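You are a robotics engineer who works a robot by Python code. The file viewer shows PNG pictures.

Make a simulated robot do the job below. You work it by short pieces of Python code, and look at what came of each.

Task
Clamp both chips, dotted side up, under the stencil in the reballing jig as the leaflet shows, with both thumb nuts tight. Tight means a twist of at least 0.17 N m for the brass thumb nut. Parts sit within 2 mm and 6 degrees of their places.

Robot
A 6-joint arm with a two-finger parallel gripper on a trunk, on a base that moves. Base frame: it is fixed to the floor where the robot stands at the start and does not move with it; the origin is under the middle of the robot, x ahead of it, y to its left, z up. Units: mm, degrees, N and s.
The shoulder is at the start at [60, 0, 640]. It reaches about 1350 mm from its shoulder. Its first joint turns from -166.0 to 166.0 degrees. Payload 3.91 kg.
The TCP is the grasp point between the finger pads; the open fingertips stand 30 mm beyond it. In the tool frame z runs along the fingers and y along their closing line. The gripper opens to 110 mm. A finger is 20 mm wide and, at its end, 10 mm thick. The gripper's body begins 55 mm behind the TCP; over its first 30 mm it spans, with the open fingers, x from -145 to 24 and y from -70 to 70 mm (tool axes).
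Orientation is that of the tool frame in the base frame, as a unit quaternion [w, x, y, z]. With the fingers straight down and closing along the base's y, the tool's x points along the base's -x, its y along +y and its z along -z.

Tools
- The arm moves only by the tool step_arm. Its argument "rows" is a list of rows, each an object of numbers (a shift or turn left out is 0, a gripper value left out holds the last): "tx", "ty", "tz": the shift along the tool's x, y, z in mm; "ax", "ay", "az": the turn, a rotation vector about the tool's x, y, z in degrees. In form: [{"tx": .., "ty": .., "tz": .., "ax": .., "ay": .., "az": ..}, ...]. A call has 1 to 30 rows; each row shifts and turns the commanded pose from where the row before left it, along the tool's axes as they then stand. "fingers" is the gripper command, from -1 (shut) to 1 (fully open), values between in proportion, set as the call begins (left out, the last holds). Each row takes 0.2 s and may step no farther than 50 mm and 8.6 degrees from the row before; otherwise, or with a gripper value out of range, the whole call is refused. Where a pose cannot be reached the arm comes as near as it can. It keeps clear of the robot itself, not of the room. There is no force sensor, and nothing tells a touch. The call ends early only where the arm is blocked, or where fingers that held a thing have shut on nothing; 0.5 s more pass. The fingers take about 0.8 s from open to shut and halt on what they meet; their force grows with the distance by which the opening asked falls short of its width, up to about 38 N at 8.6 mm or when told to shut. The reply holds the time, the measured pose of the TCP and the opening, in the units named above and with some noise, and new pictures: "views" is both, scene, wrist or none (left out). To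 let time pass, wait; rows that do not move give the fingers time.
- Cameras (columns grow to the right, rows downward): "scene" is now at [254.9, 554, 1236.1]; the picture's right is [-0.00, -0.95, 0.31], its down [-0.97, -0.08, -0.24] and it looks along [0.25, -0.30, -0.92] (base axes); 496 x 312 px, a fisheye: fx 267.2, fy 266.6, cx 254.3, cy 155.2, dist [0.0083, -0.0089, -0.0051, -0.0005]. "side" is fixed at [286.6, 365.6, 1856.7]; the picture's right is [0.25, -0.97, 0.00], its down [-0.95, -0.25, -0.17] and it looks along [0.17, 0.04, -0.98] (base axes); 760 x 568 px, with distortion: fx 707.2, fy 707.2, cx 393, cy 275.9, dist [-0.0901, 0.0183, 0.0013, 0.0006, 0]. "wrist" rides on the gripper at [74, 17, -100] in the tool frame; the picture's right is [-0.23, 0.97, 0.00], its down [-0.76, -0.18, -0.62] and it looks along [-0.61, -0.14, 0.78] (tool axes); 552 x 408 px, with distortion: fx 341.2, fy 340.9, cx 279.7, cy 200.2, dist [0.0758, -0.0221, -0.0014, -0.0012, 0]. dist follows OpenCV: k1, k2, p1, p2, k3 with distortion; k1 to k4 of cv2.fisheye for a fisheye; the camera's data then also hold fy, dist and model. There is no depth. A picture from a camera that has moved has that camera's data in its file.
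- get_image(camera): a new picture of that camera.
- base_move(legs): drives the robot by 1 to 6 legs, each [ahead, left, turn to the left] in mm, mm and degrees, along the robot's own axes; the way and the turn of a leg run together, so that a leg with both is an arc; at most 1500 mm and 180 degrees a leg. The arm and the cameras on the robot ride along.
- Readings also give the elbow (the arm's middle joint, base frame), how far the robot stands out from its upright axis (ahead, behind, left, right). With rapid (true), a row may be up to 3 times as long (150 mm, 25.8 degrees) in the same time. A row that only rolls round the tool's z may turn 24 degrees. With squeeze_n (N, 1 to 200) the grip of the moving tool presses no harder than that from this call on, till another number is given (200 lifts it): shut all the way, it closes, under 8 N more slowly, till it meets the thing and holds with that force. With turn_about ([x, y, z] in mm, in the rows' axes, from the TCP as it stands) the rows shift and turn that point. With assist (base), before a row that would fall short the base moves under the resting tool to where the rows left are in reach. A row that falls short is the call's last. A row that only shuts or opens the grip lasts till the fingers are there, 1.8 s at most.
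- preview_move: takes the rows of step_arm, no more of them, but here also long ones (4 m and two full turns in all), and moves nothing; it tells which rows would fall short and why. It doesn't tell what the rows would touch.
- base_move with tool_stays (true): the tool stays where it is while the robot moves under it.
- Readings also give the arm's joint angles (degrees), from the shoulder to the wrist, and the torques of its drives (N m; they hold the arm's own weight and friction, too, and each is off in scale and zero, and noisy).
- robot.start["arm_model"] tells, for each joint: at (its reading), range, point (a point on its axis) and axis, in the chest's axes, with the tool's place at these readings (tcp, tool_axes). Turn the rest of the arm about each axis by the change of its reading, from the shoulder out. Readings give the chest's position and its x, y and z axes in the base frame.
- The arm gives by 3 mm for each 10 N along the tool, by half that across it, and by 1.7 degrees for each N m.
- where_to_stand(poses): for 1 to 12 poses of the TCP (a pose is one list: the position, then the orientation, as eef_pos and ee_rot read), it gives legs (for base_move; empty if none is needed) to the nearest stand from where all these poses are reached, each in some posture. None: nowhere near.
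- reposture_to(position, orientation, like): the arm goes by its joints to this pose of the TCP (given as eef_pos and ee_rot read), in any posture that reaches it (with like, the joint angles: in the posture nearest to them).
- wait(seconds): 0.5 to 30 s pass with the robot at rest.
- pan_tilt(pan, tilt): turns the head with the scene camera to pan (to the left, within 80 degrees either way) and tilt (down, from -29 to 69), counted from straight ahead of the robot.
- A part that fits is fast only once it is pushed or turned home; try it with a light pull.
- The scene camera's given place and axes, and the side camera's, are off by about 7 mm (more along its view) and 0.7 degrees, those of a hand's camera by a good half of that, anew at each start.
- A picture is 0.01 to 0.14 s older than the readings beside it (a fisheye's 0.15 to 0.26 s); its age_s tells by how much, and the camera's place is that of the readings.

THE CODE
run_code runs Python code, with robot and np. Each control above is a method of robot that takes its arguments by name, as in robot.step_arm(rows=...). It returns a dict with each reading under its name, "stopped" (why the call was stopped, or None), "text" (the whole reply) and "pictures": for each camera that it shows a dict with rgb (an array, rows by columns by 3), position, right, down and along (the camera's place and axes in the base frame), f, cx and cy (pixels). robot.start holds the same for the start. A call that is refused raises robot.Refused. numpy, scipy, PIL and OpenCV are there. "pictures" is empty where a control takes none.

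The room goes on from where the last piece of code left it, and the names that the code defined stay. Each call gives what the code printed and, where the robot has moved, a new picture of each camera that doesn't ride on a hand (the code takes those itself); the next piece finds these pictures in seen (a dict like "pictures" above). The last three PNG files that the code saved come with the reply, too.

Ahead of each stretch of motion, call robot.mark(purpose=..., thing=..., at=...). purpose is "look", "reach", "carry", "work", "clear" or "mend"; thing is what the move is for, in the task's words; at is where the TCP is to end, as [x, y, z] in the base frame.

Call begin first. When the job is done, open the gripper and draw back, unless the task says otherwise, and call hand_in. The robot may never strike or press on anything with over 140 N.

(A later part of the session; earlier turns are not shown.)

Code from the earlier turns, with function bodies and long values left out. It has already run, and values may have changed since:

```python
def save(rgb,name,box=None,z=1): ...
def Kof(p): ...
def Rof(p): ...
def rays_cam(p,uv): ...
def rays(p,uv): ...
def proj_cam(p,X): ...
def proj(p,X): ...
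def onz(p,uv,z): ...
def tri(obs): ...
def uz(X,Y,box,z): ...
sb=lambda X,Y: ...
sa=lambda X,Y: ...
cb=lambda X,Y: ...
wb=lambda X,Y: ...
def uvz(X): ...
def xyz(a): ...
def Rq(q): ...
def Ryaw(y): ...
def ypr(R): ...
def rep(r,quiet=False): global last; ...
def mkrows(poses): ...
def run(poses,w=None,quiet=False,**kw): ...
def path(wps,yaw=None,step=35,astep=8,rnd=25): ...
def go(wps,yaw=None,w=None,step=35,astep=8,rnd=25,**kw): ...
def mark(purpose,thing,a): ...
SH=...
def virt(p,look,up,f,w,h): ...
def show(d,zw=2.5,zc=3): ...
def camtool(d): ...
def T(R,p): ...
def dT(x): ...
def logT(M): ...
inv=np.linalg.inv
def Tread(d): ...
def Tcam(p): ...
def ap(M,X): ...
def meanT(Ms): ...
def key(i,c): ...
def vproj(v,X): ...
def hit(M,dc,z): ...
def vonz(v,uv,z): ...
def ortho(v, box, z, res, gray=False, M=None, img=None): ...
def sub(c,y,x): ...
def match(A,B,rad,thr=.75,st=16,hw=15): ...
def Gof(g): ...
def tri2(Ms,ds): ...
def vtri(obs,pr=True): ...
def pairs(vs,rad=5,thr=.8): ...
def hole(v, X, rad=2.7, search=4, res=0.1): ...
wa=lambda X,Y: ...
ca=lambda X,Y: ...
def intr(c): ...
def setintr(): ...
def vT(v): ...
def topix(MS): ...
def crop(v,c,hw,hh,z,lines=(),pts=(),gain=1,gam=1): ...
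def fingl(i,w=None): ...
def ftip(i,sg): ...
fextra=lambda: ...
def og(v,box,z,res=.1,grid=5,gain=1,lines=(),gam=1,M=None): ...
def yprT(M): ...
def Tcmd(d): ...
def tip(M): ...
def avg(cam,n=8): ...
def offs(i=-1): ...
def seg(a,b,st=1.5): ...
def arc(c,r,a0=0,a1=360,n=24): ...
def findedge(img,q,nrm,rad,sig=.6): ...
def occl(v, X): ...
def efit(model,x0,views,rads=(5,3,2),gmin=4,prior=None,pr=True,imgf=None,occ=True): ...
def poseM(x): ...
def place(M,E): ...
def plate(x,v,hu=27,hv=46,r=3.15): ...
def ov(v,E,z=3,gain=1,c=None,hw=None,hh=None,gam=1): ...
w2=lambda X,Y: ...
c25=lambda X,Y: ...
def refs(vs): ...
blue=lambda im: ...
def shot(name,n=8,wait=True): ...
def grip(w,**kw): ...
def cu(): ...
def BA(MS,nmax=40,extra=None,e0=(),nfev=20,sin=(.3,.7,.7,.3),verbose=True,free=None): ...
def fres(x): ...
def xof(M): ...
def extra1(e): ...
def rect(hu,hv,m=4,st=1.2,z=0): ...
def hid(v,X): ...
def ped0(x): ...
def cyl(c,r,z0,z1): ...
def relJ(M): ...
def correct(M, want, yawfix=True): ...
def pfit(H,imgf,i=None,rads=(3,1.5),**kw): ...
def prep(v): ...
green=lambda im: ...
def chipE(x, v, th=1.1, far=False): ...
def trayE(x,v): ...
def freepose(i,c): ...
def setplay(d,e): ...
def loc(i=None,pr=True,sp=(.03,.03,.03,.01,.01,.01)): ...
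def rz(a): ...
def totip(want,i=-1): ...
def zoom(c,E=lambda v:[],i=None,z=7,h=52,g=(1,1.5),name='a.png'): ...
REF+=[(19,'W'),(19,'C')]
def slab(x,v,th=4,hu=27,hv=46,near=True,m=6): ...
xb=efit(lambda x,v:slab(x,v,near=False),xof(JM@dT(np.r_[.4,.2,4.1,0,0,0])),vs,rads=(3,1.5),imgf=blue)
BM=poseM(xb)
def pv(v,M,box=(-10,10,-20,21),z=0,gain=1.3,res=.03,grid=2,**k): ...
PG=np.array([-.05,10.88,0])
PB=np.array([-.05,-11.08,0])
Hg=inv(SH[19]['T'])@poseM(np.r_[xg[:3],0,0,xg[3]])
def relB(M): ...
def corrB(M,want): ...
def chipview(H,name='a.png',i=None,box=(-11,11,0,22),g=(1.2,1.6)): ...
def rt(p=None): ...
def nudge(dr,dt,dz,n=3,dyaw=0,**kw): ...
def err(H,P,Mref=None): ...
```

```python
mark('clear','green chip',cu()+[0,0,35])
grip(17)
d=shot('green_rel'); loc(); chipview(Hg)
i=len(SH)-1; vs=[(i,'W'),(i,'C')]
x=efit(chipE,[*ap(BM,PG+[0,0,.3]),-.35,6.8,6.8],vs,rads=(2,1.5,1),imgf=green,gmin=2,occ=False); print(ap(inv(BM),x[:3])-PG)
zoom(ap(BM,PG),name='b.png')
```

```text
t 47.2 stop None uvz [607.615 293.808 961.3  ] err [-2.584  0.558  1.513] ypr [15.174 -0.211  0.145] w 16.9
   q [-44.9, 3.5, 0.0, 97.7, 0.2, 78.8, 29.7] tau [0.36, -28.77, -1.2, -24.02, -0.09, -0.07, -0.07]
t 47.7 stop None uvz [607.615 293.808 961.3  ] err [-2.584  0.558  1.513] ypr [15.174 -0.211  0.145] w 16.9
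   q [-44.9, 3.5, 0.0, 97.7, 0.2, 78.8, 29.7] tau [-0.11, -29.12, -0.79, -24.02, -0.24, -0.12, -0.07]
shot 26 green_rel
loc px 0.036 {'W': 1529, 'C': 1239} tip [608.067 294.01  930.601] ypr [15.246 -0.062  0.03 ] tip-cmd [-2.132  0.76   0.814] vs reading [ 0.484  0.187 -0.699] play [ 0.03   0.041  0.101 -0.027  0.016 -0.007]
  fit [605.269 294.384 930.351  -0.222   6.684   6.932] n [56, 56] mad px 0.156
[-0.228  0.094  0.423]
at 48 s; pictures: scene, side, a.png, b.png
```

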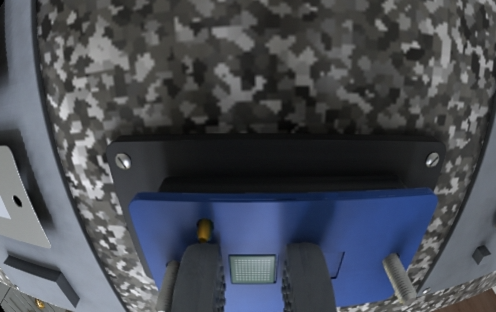

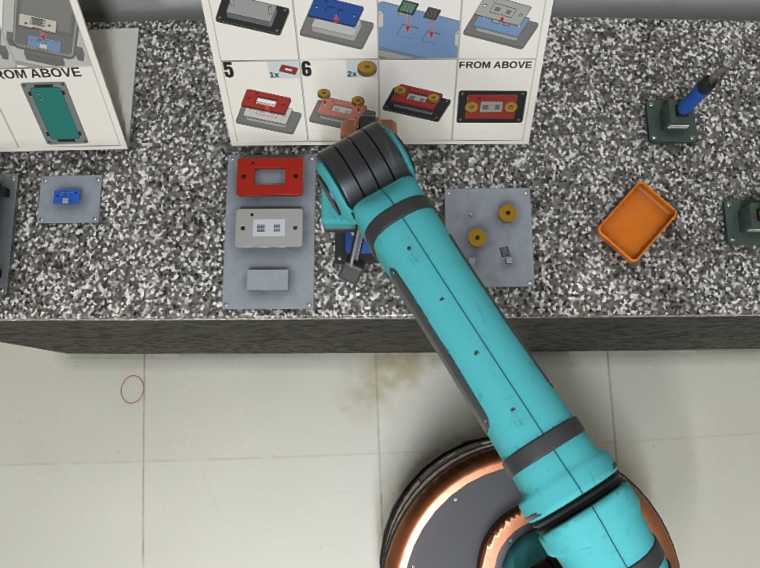

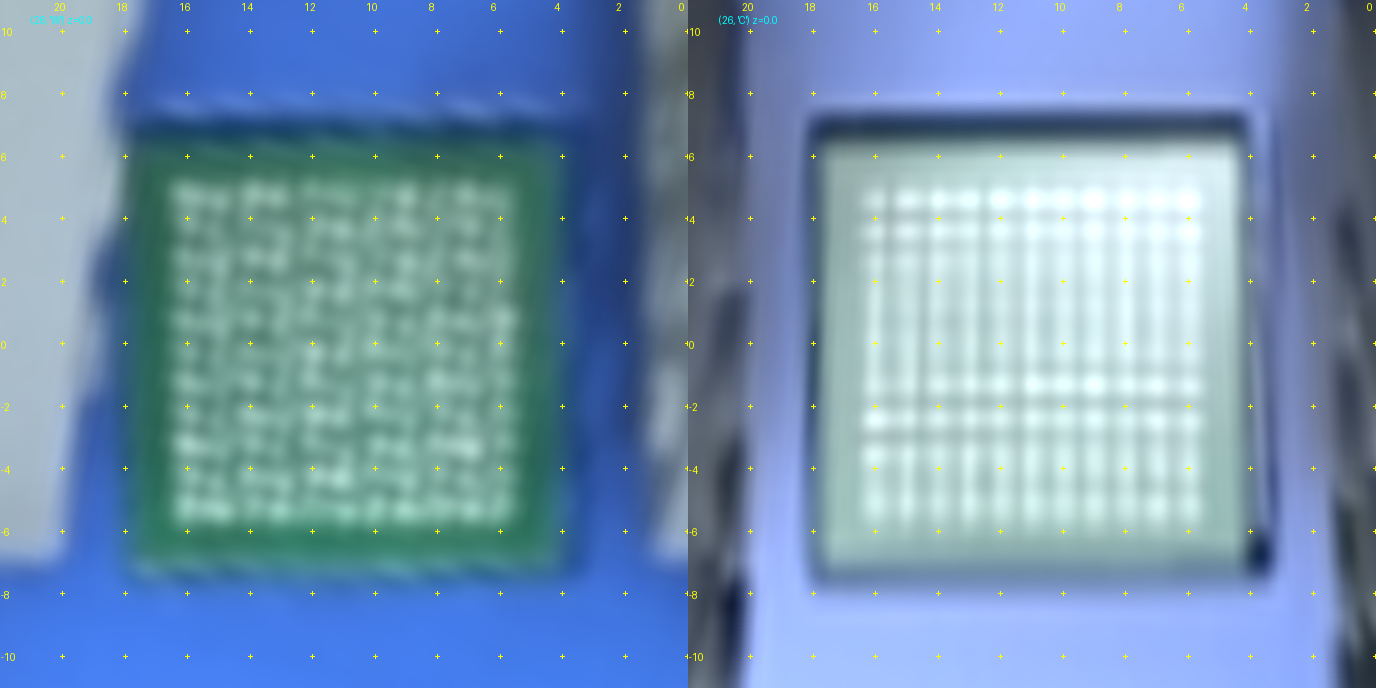

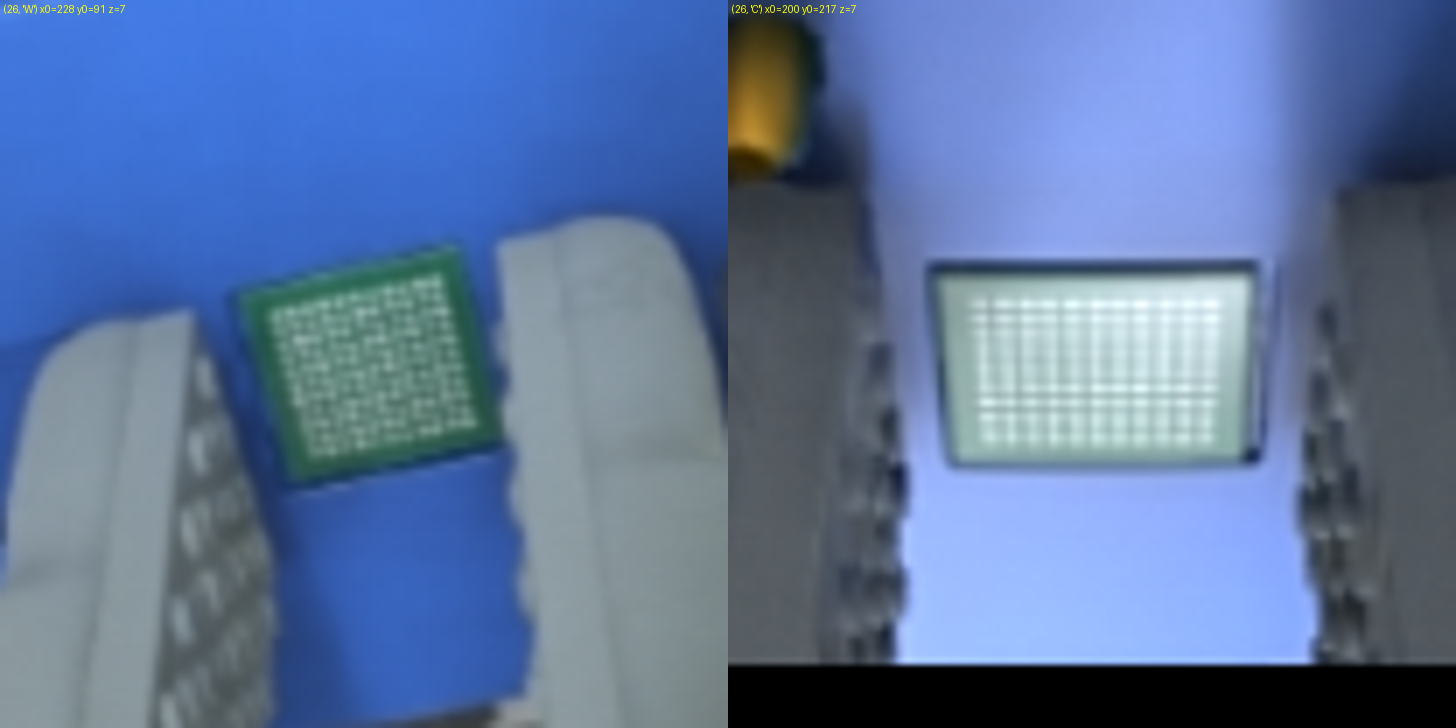

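```python
o=np.array([-2.0,.8,.6]); bt=np.array([582.4,112.4,0])+rz(13)@[3,0,0]
c0=cu(); mark('reach','black chip',bt+[0,0,938.6])
go([c0+[0,0,48],bt+[0,0,1005]-o,bt+[0,0,958]-o],yaw=28.5,step=22,rnd=24)
d=shot('black_hover'); loc(); show(d,2,2.5)
i=len(SH)-1; vs=[(i,'W'),(i,'C')]
save(np.hstack([og(v,(558,600,92,132),z,res=.06,grid=5,gain=1.3) for v,z in zip(vs,(909,909))]),'c.png')
```

```text
t 50.8 stop None uvz [583.968 112.742 958.   ] err [-3.356  0.467  0.6  ] ypr [28.489 -0.458  0.01 ] w 16.9
   q [-29.3, -4.9, 0.0, 107.0, 0.0, 78.1, 0.9] tau [0.06, -20.83, -0.47, -24.7, -0.05, -0.06, -0.1]
t 51.3 stop None uvz [584.16  112.688 958.1  ] err [-3.163  0.414  0.7  ] ypr [28.378 -0.229  0.005] w 16.9
   q [-29.3, -4.9, 0.0, 107.0, 0.0, 78.1, 0.9] tau [-0.7, -21.09, -0.66, -24.89, -0.04, 0.0, -0.06]
shot 27 black_hover
loc px 0.042 {'W': 1046, 'C': 1025} tip [585.106 113.316 928.31 ] ypr [28.482 -0.115 -0.057] tip-cmd [-2.217  1.041  0.91 ] vs reading [1.006 0.658 0.21 ] play [ 0.07   0.058  0.118 -0.014  0.001 -0.014]
at 51 s; pictures: scene, side, a.png, b.png, c.png
```

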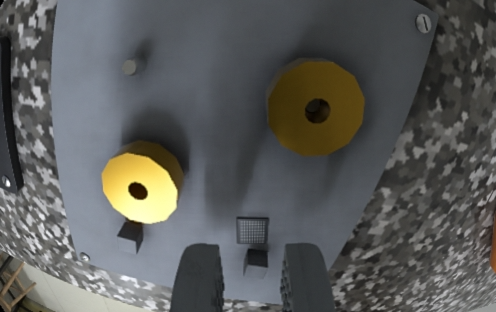

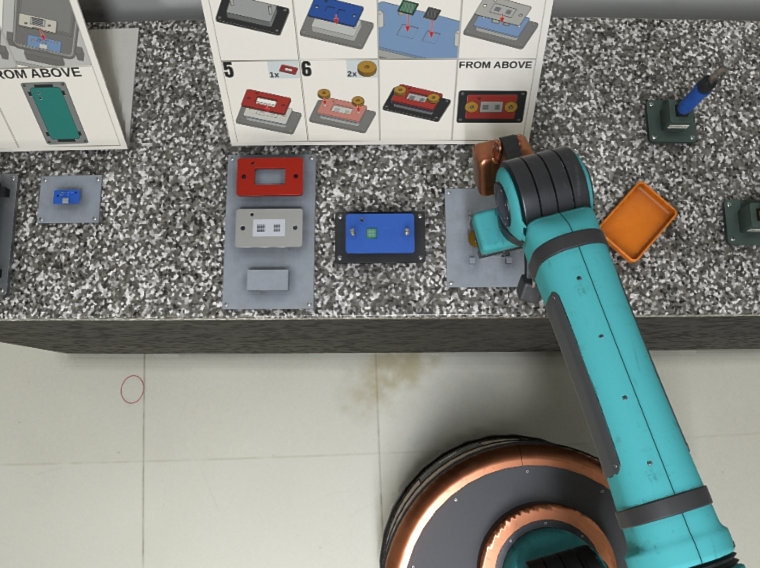

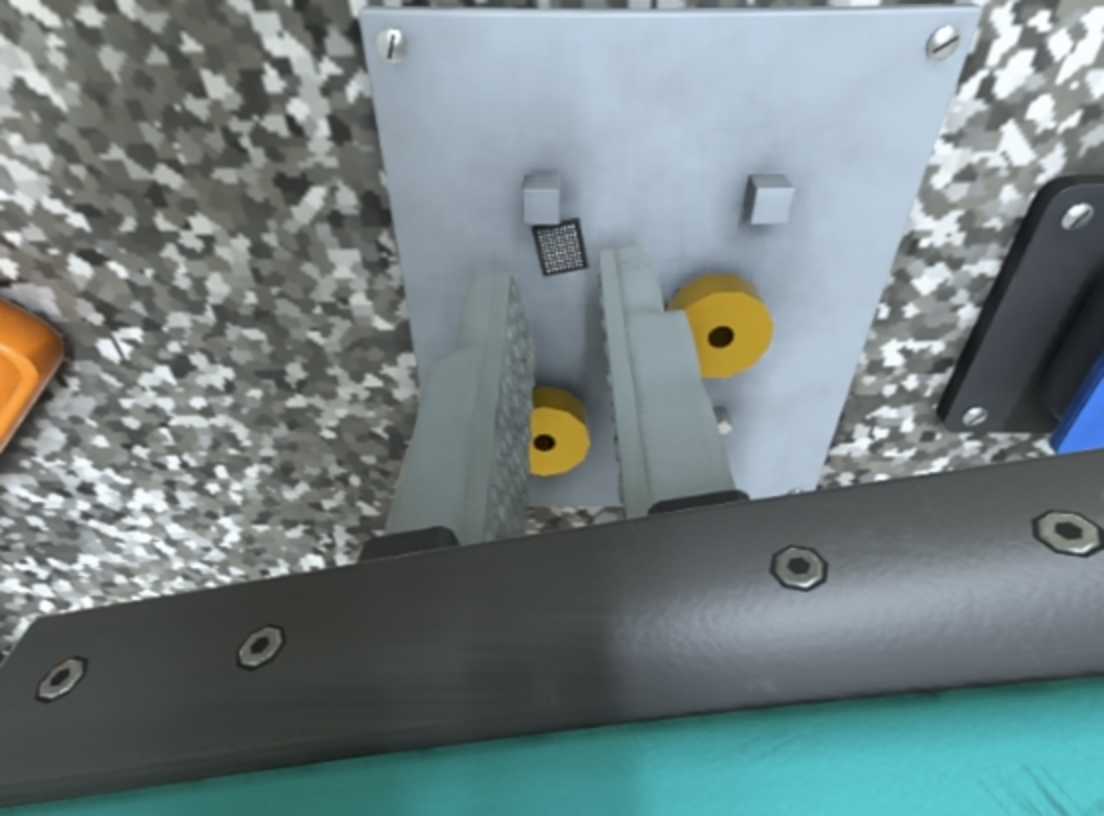

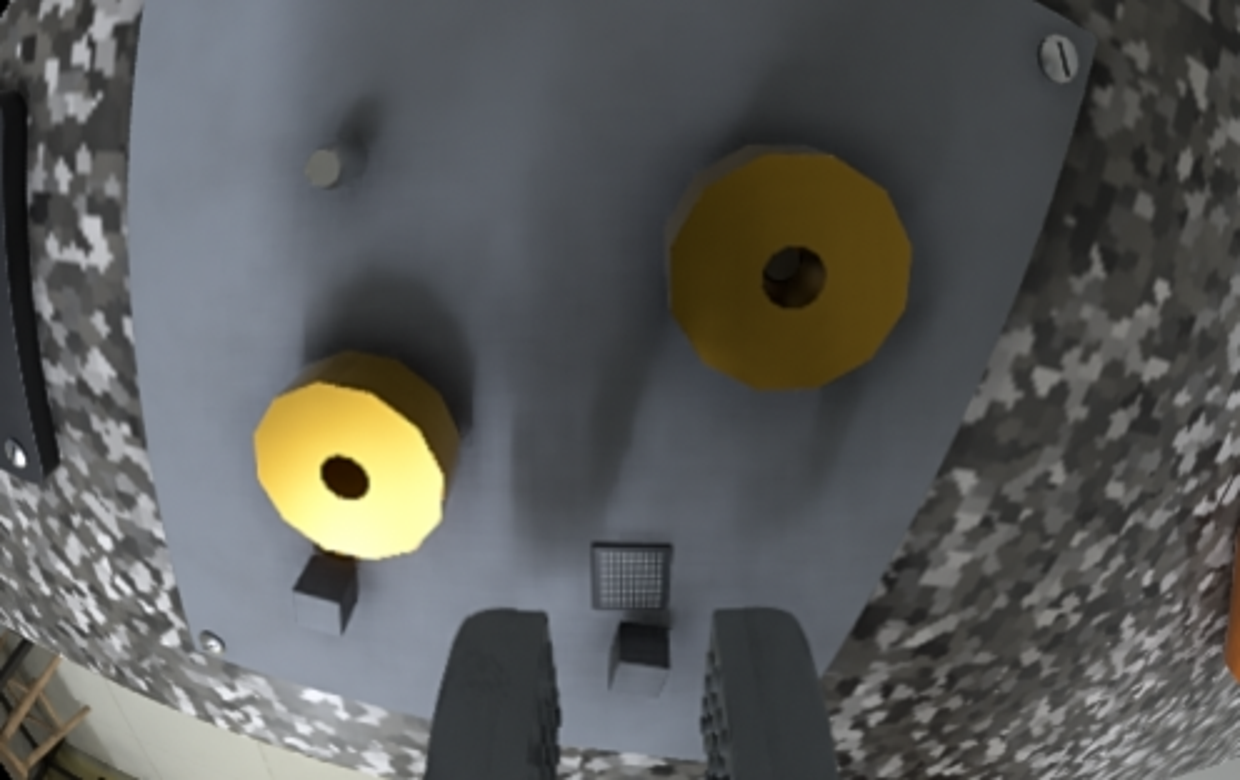

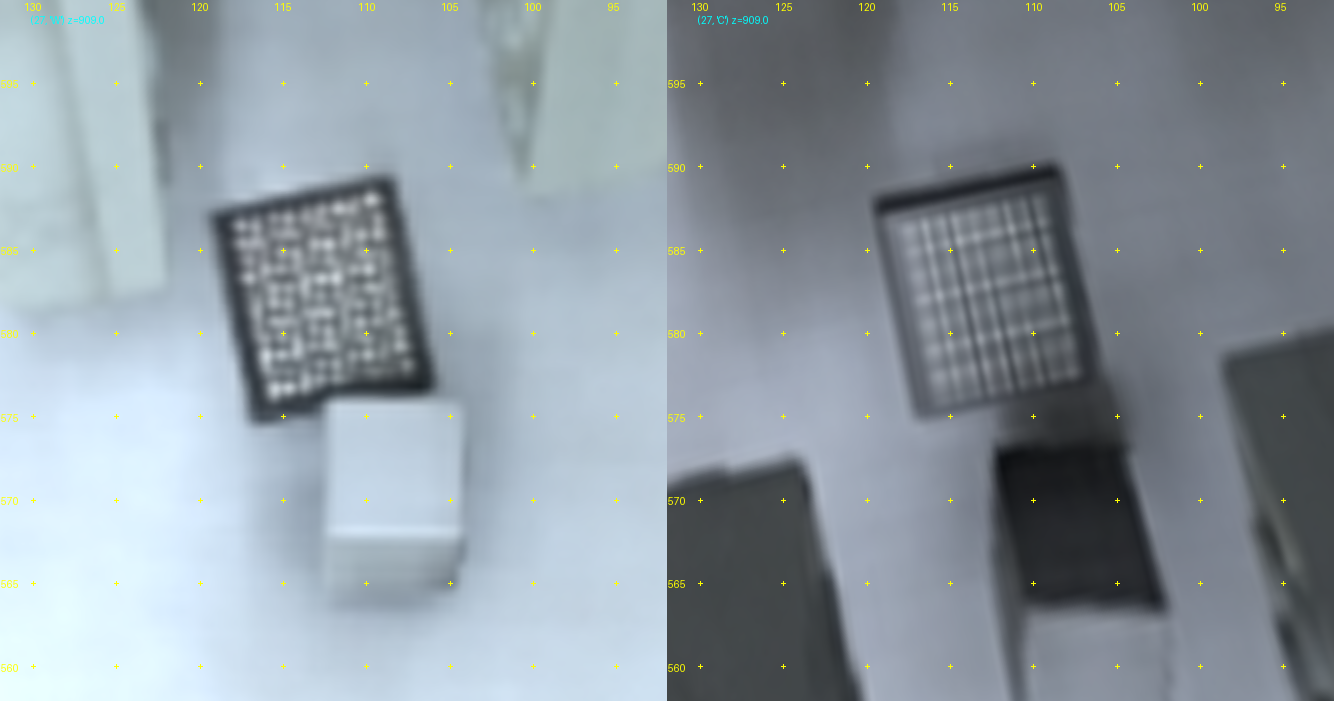

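```python
REF+=[(27,'W'),(27,'C')]
def chipB(x,v):
    E=chipE(x,v,1.0)
    return E[14:] if (v[1]=='W' and x[2]<915) else E
xk=efit(chipB,[582.2,112.7,909,12,6.5,5.5],vs,rads=(1.5,1,.8)); zoom(xk[:3],lambda v:chipB(xk,v),z=12,h=30,name='b.png')
bt=np.r_[xk[:2],0]+rz(xk[3])@[2,0,0]
p1=totip(bt+[0,0,908.45])
go([p1+[0,0,6],p1],yaw=15.5+xk[3],step=5,rnd=3)
d=shot('black_touch'); loc(); print(tip(d['T'])-bt); zoom(xk[:3])
```

```text
fit [582.197 112.759 909.098  11.576   6.452   5.819] n [41, 49] mad px 0.107
t 52.5 stop None uvz [582.656 113.624 939.5  ] err [-3.718  1.505  1.96 ] ypr [26.96  -0.115  0.004] w 16.9
   q [-29.3, -4.8, 0.0, 108.9, 0.0, 75.9, 2.2] tau [-0.65, -19.26, -0.82, -21.5, -0.11, 0.32, 0.02]
t 53.0 stop None uvz [582.656 113.624 939.5  ] err [-3.718  1.505  1.96 ] ypr [26.96  -0.115  0.004] w 16.9
   q [-29.3, -4.8, 0.0, 108.9, 0.0, 75.8, 2.3] tau [-0.16, -19.12, -1.22, -22.13, -0.02, 0.01, -0.14]
shot 28 black_touch
loc px 0.030 {'W': 1228, 'C': 730} tip [584.217 113.177 908.625] ypr [27.141  0.048 -0.08 ] tip-cmd [-2.156  1.058  1.085] vs reading [ 1.537 -0.405 -0.875] play [ 0.054  0.109  0.161 -0.014 -0.004 -0.013]
[  0.061   0.017 908.625]
at 53 s; pictures: scene, side, b.png, a.png
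```

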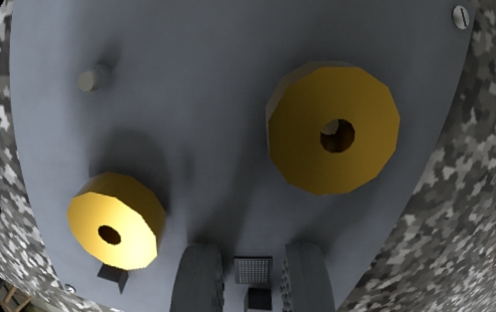

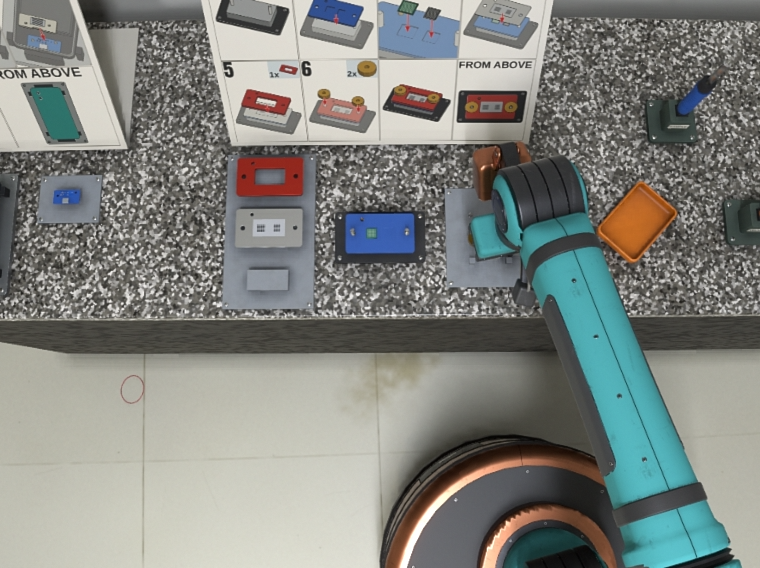

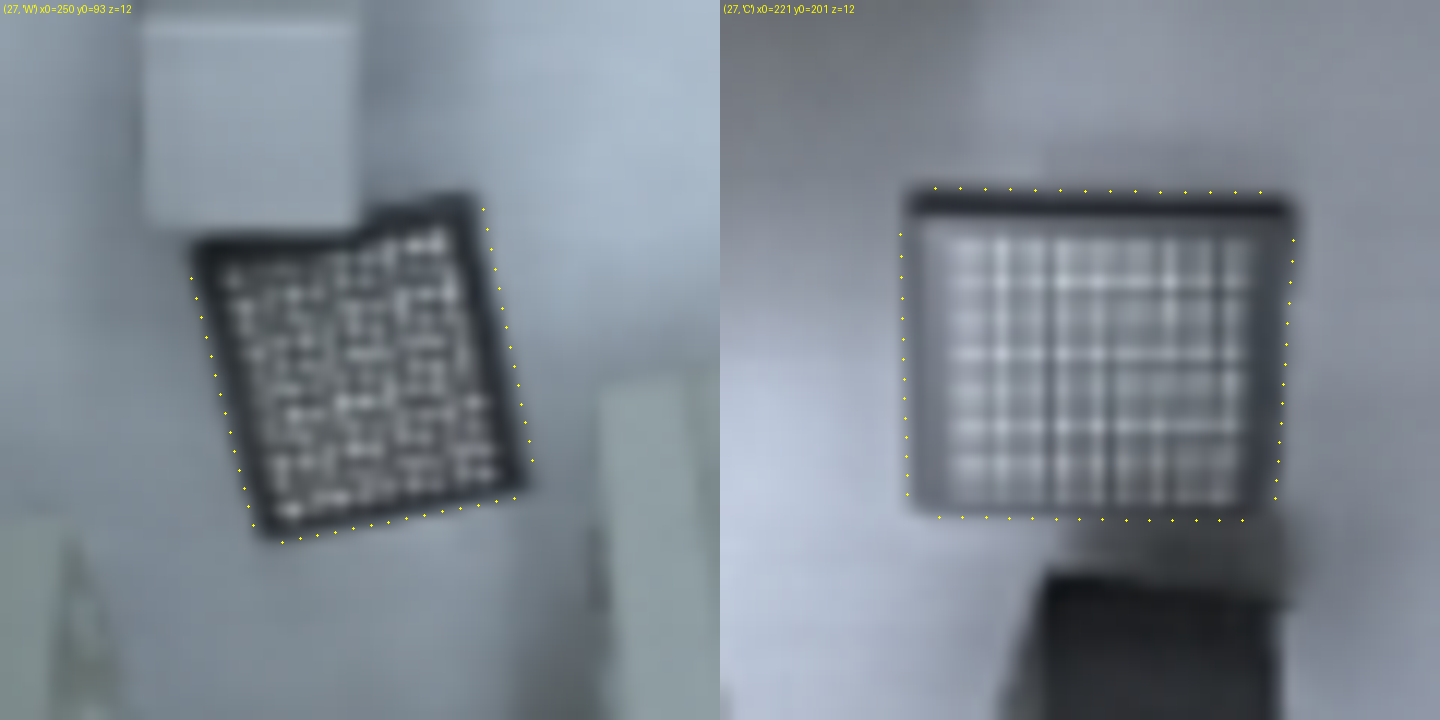

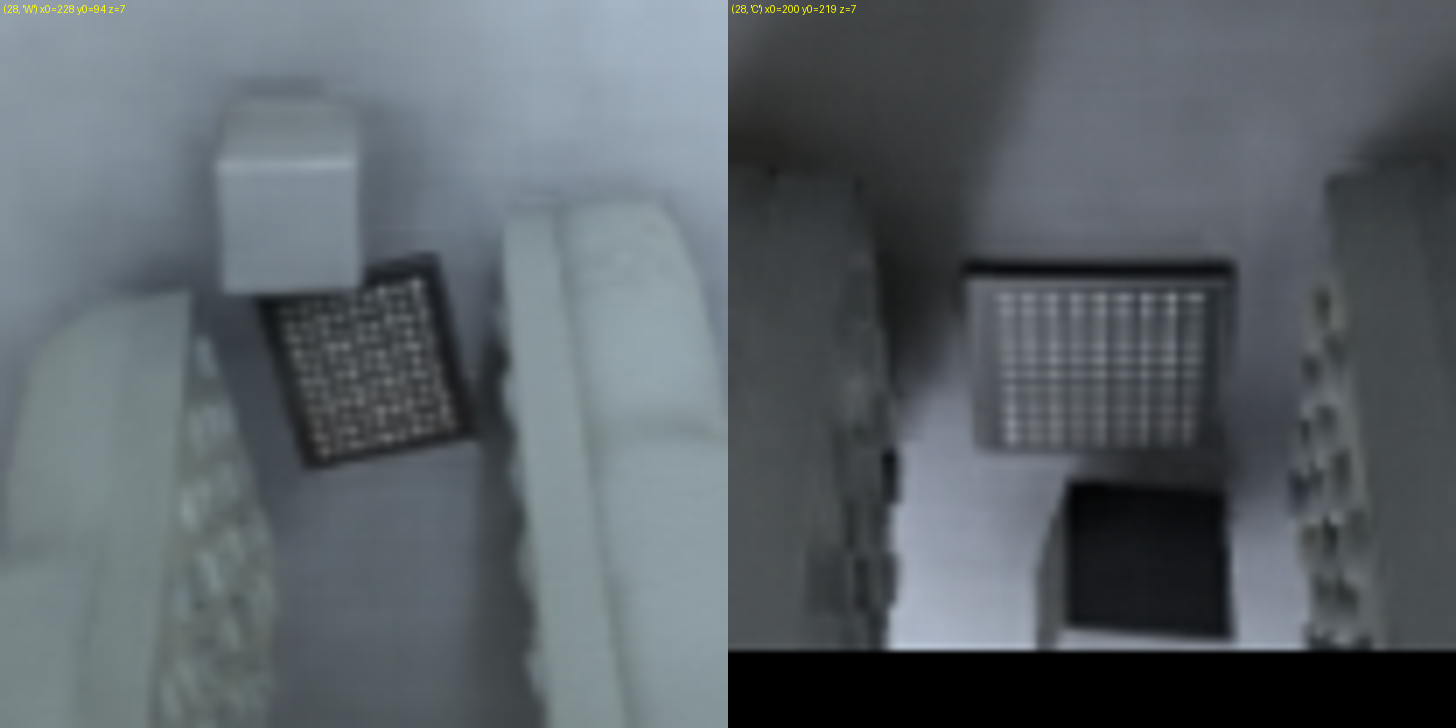

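```python
r=grip(0,squeeze_n=9)
assert 9.5<r['grip_width']<12.5
pb=ap(BM,PB+[2.05,0,0]); o=np.array([-2.1,.95,.6])
mark('carry','black chip',[pb[0],pb[1],960.6])
c0=cu(); hv=np.array([pb[0],pb[1],988])-o
go([c0+[1,0,14],c0+[1,0,68],hv+[0,0,18],hv],yaw=15.05,step=22,rnd=25)
d=shot('black_over'); loc()
i=len(SH)-1; vs=[(i,'W'),(i,'C')]
xb2=efit(lambda x,v:slab(x,v,near=False),xb,vs,rads=(2,1.5),imgf=blue,prior=(3,3,.02,.02,.02,3)); print(xb2-xb)
Hk=Hg.copy(); Hk[:3,3]=[2.05,0,29.6]; Mk=d['T']@Hk
def chipU(x,v):
    E=chipE(x,v,1.0); return np.vstack([E[2:11],E[30:39]])
xk=efit(chipU,[*Mk[:3,3],xof(Mk)[5],6.45,5.75],vs,rads=(1.5,1),occ=False,prior=(3,.01,3,3,.02,.01)); print(ap(inv(d['T']),xk[:3]))
zoom(xk[:3],lambda v:chipE(xk,v,1.0),z=6,h=60)
save(np.hstack([pv(v,Mk,box=(-10,10,-10,10),gain=g) for v,g in zip(vs,(1.3,1.6))]),'b.png')
```

```text
t 54.0 stop None uvz [582.64 113.94 939.5 ] err [-3.734  1.821  1.96 ] ypr [26.96  -0.115  0.004] w 11.0
   q [-29.4, -4.8, 0.0, 108.9, 0.0, 75.8, 2.3] tau [-0.3, -18.83, -0.58, -22.28, -0.04, -0.07, -0.07]
t 56.9 stop None uvz [608.894 270.726 988.3  ] err [-0.616 -0.639  0.9  ] ypr [14.705 -0.211  0.146] w 11.0
   q [-43.1, 2.3, 0.0, 96.2, 0.1, 81.5, 28.2] tau [-1.05, -28.67, -0.91, -25.12, -0.11, 0.08, -0.14]
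t 57.4 stop None uvz [608.894 270.726 988.4  ] err [-0.616 -0.639  1.   ] ypr [14.705 -0.211  0.146] w 11.0
   q [-43.1, 2.3, 0.0, 96.1, 0.1, 81.5, 28.3] tau [-0.79, -29.02, -0.95, -25.28, -0.03, 0.06, -0.15]
shot 29 black_over
loc px 0.034 {'W': 2117, 'C': 2006} tip [609.292 271.804 957.567] ypr [14.847 -0.077 -0.012] tip-cmd [-0.218  0.438  0.167] vs reading [ 0.438  1.083 -0.833] play [ 0.032  0.011  0.066 -0.017  0.026 -0.02 ]
  fit [605.442 283.149 930.06   -0.198  -0.064  -0.29 ] n [76, 63] mad px 0.067
[-0.037 -0.258  0.095 -0.001  0.001  0.064]
  fit [607.178 271.827 958.317  -0.915   6.443   5.75 ] n [17, 17] mad px 0.142
[ 2.115 -0.001 29.253]
at 57 s; pictures: scene, side, a.png, b.png
```

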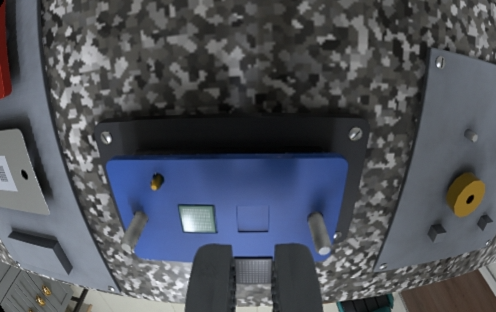

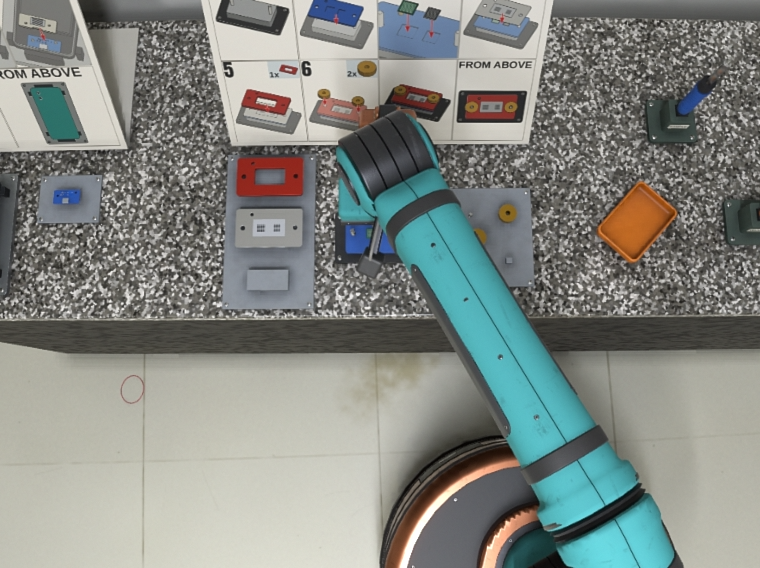

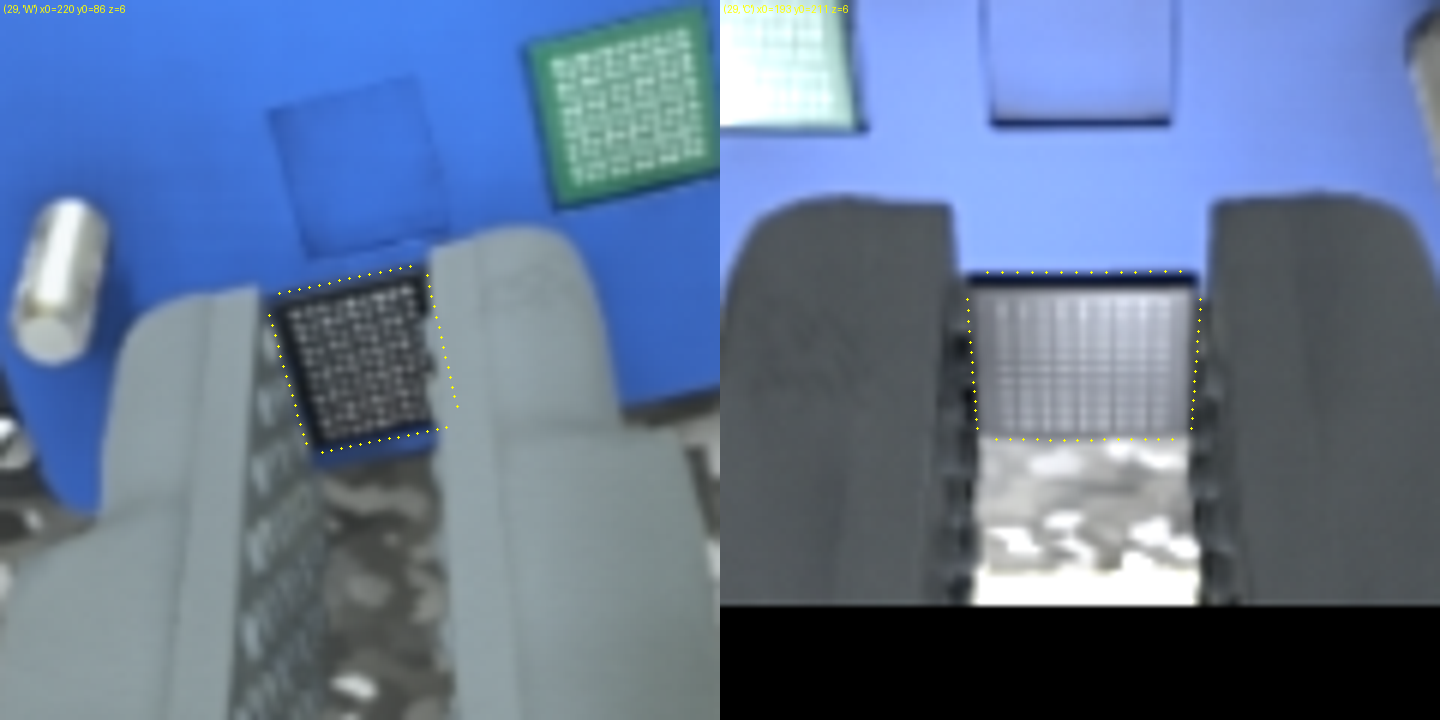

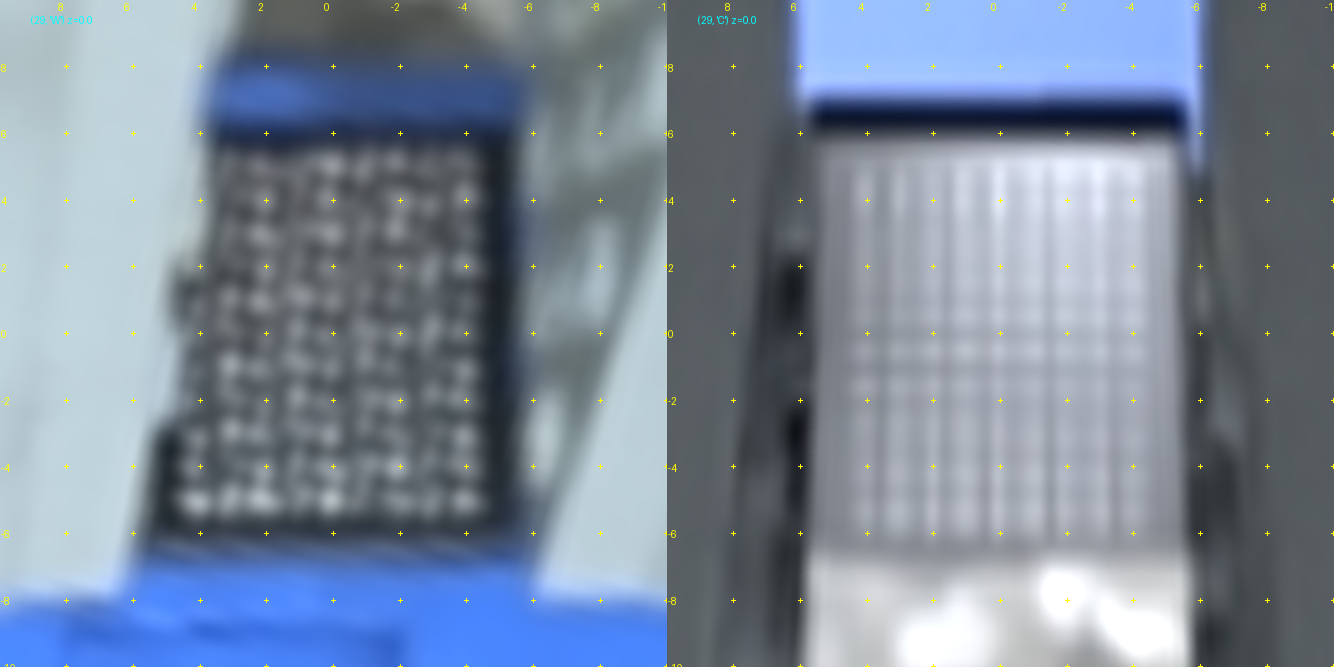

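```python
xb2[2]=930.0; xb2[3:5]=0; BM=poseM(xb2); Hk[:3,3]=[2.1,0,29.38]
save(np.vstack([pv(v,BM) for v in vs]),'b.png')
err(Hk,PB)
p1,y1=corrB(d['T']@Hk,PB+[.2,-.15,2.7])
go([p1+[0,0,12],p1],yaw=y1,step=5,rnd=5)
d=shot('black_1mm'); loc(); err(Hk,PB); chipview(Hk,box=(-11,11,-22,0))
```

```text
err uvz [ 1.858 -0.242 28.19 ] r,t 1.54 -1.07 ang [-0.109  0.096 -0.393] offs r,t 0.01 0.49
t 59.1 stop None uvz [606.399 271.833 963.6  ] err [-1.453  0.377  1.69 ] ypr [15.288 -0.243 -0.082] w 11.0
   q [-43.2, 2.3, 0.0, 98.7, 0.1, 79.0, 27.9] tau [0.43, -29.39, -0.96, -24.78, 0.02, -0.07, -0.11]
t 59.6 stop None uvz [606.372 271.737 963.7  ] err [-1.48   0.281  1.79 ] ypr [15.288 -0.243 -0.082] w 11.0
   q [-43.2, 2.3, 0.0, 98.7, 0.1, 79.0, 27.9] tau [-0.47, -28.8, -0.44, -25.01, -0.07, 0.06, -0.06]
shot 30 black_1mm
loc px 0.034 {'W': 1633, 'C': 1342} tip [606.427 272.04  933.428] ypr [15.347 -0.115 -0.047] tip-cmd [-1.424  0.584  1.518] vs reading [ 0.116  0.328 -0.272] play [ 0.028  0.085  0.087 -0.008  0.02  -0.013]
err uvz [-1.007 -0.023  4.052] r,t -0.90 0.45 ang [-0.144  0.135  0.108] offs r,t -0.99 1.18
at 60 s; pictures: scene, side, b.png, a.png
```

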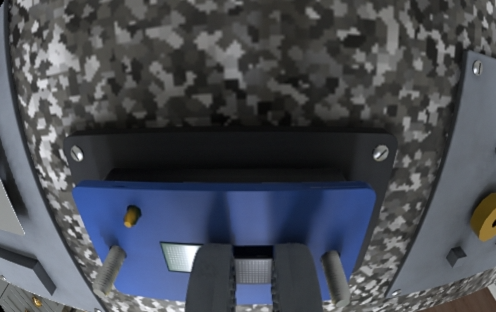

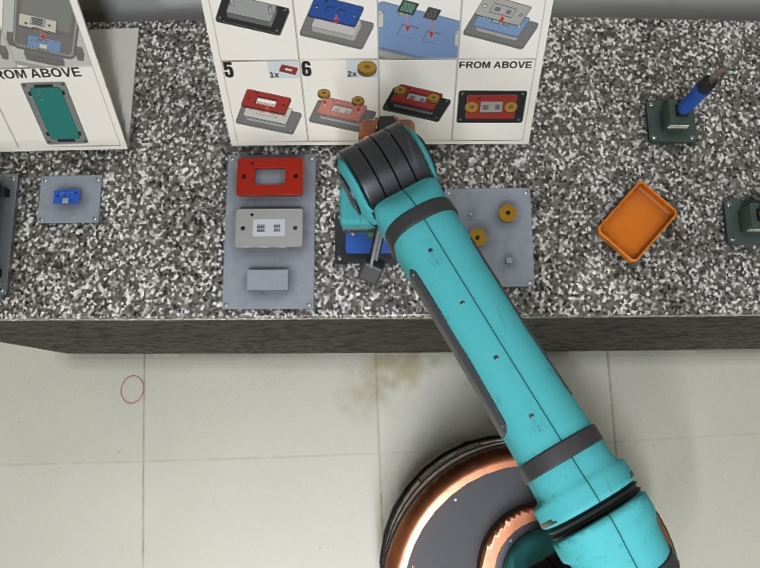

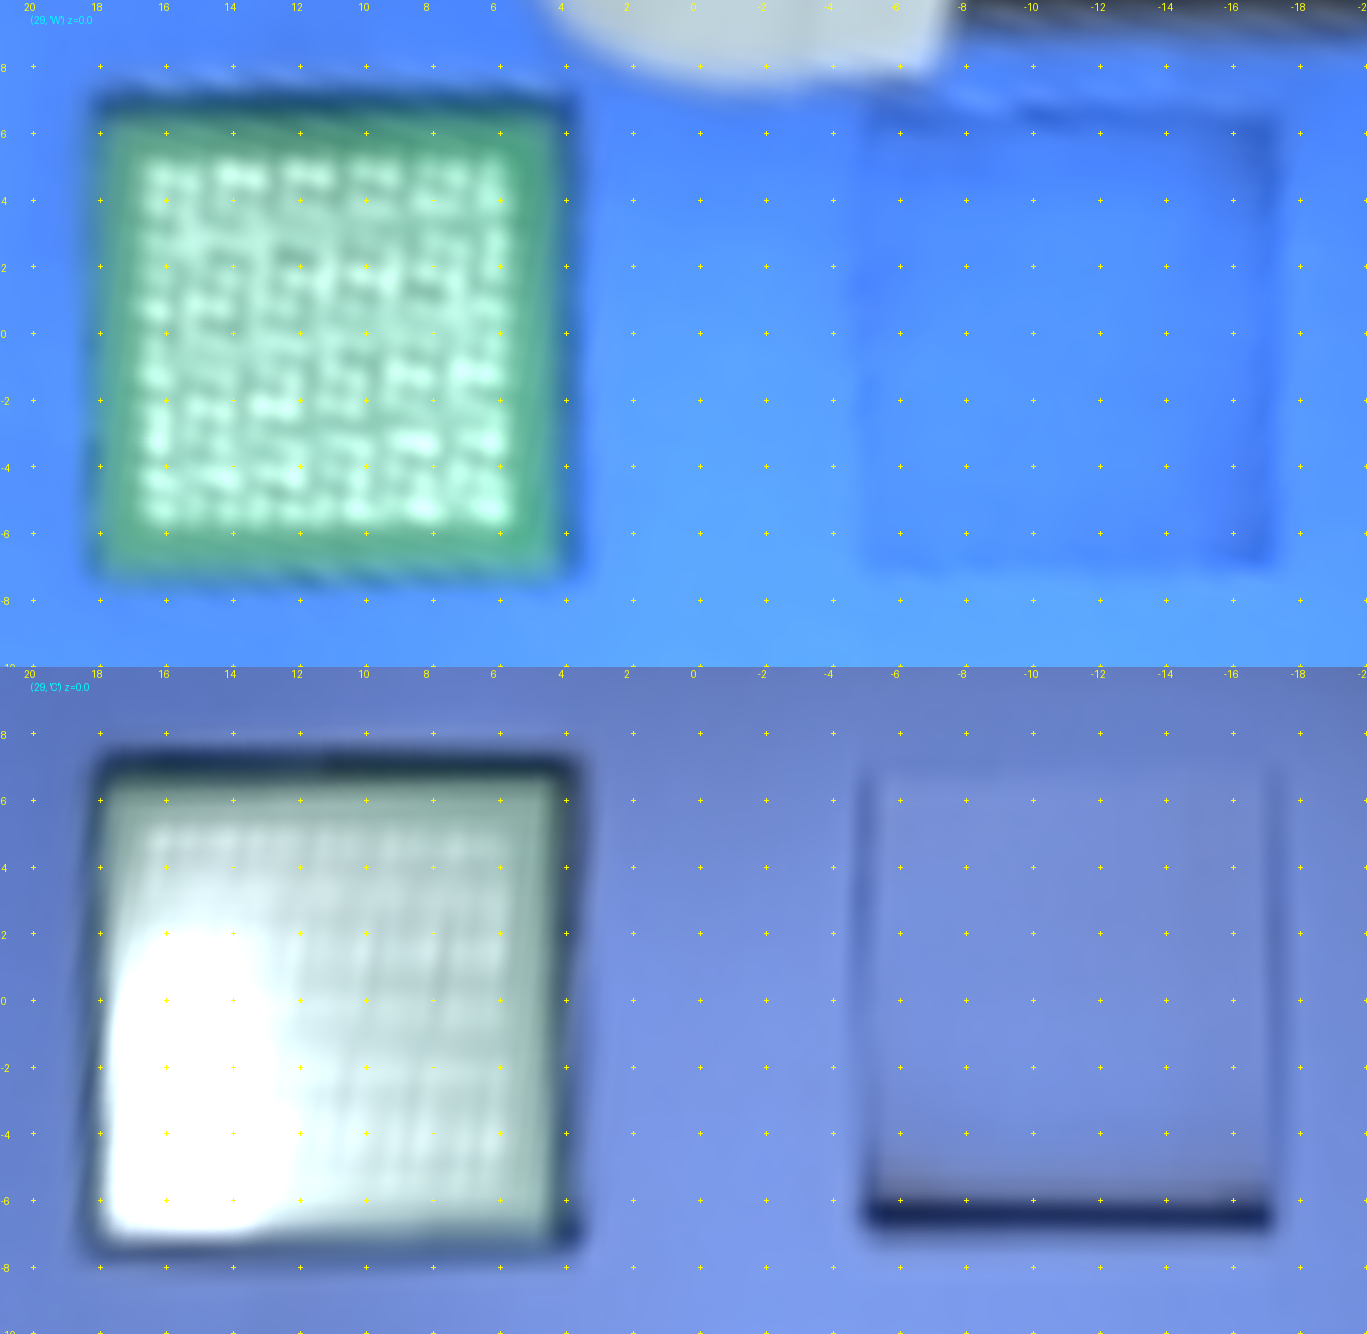

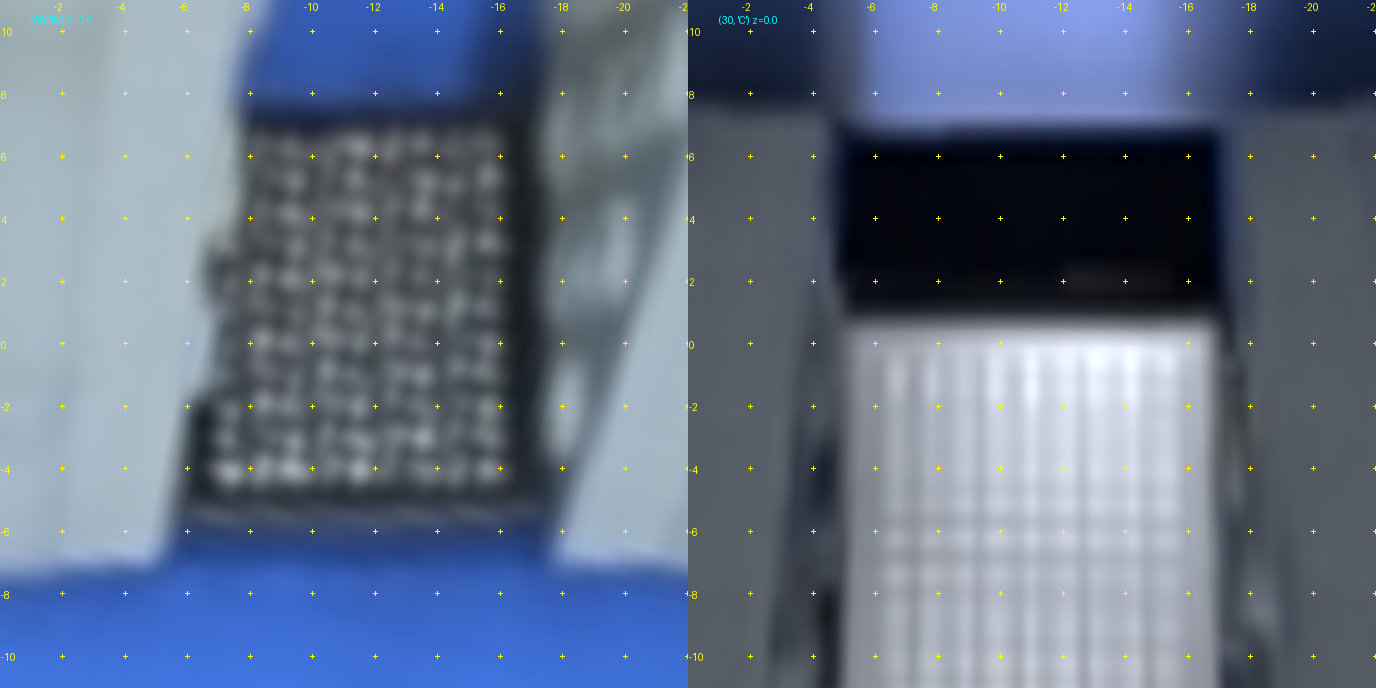

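```python
nudge(.7,-.35,-1.8,n=4)
d=shot('black_0mm'); loc(); err(Hk,PB); chipview(Hk,box=(-11,11,-22,0))
```

```text
t 61.3 stop None uvz [607.25  271.909 962.2  ] err [-1.384  0.439  2.09 ] ypr [15.288 -0.243 -0.082] w 11.0
   q [-43.2, 2.4, 0.0, 98.8, 0.1, 78.8, 27.9] tau [-0.63, -29.32, -0.84, -24.5, -0.05, 0.0, -0.1]
shot 31 black_0mm
loc px 0.035 {'W': 1526, 'C': 1316} tip [606.832 272.421 931.252] ypr [15.347 -0.123 -0.049] tip-cmd [-1.802  0.951  1.142] vs reading [-0.354  0.538 -0.948] play [ 0.028  0.085  0.092 -0.01   0.015 -0.013]
err uvz [-0.602  0.358  1.876] r,t -0.37 0.60 ang [-0.146  0.142  0.108] offs r,t -1.16 1.68
at 61 s; pictures: scene, side, a.png
```

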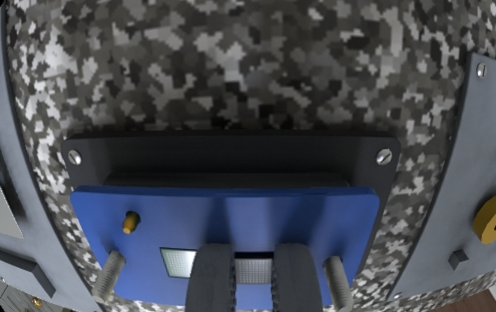

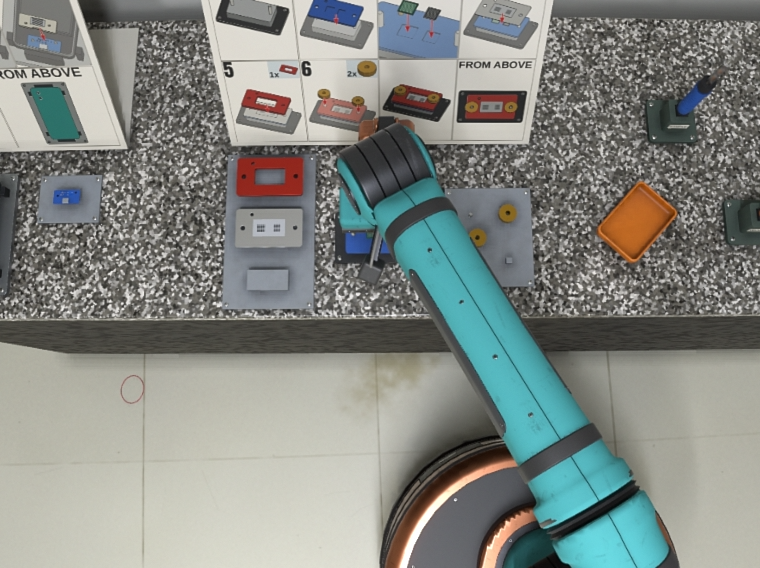

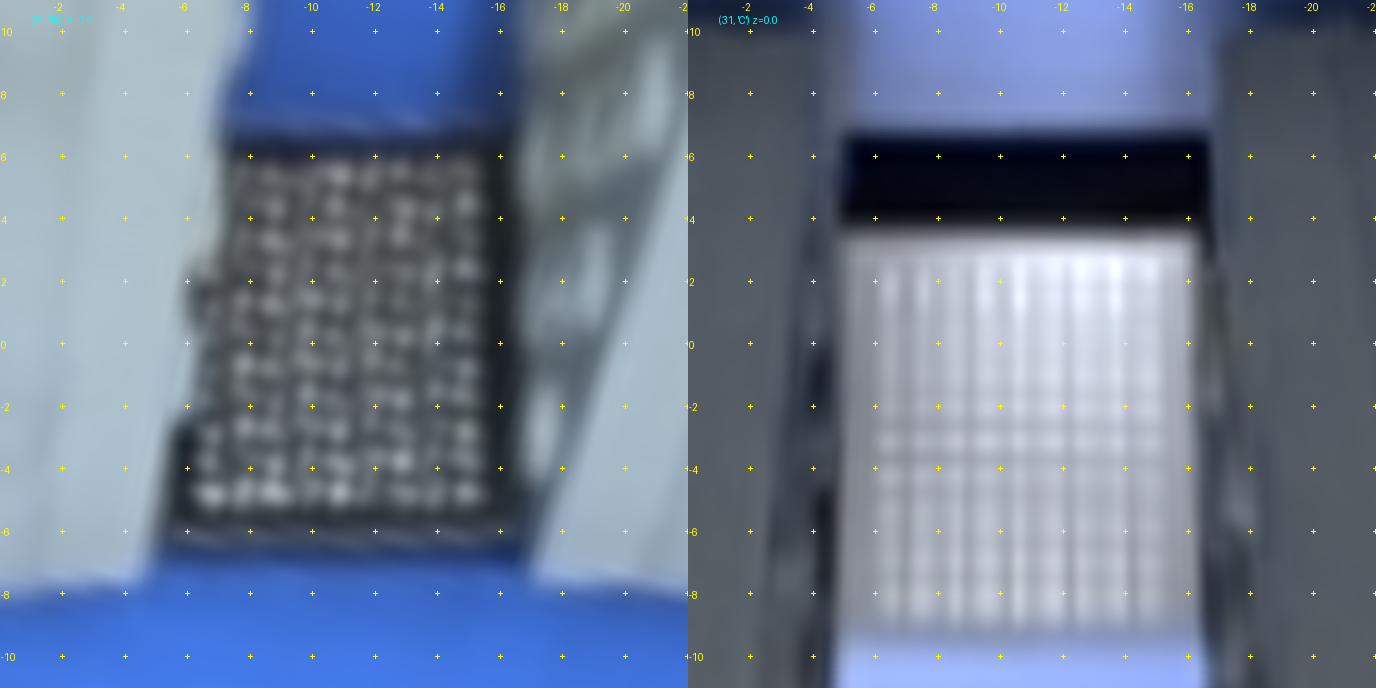

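```python
nudge(.35,-.45,-.6,n=2)
d=shot('black_0mm'); loc(); err(Hk,PB); chipview(Hk,box=(-11,11,-22,0))
```

```text
t 62.4 stop None uvz [606.42  272.658 961.1  ] err [-2.733  1.425  1.59 ] ypr [15.288 -0.114  0.016] w 11.0
   q [-43.2, 2.4, 0.0, 98.9, 0.1, 78.7, 27.9] tau [-0.43, -27.7, -0.65, -23.89, -0.2, 0.1, -0.06]
shot 32 black_0mm
loc px 0.033 {'W': 1505, 'C': 1295} tip [607.015 272.053 930.583] ypr [15.345 -0.092 -0.061] tip-cmd [-2.138  0.82   1.073] vs reading [ 0.643 -0.573 -0.517] play [ 0.027  0.085  0.094 -0.011  0.013 -0.013]
err uvz [-0.419 -0.01   1.207] r,t -0.38 0.18 ang [-0.157  0.112  0.106] offs r,t -1.52 1.71
at 62 s; pictures: scene, side, a.png
```

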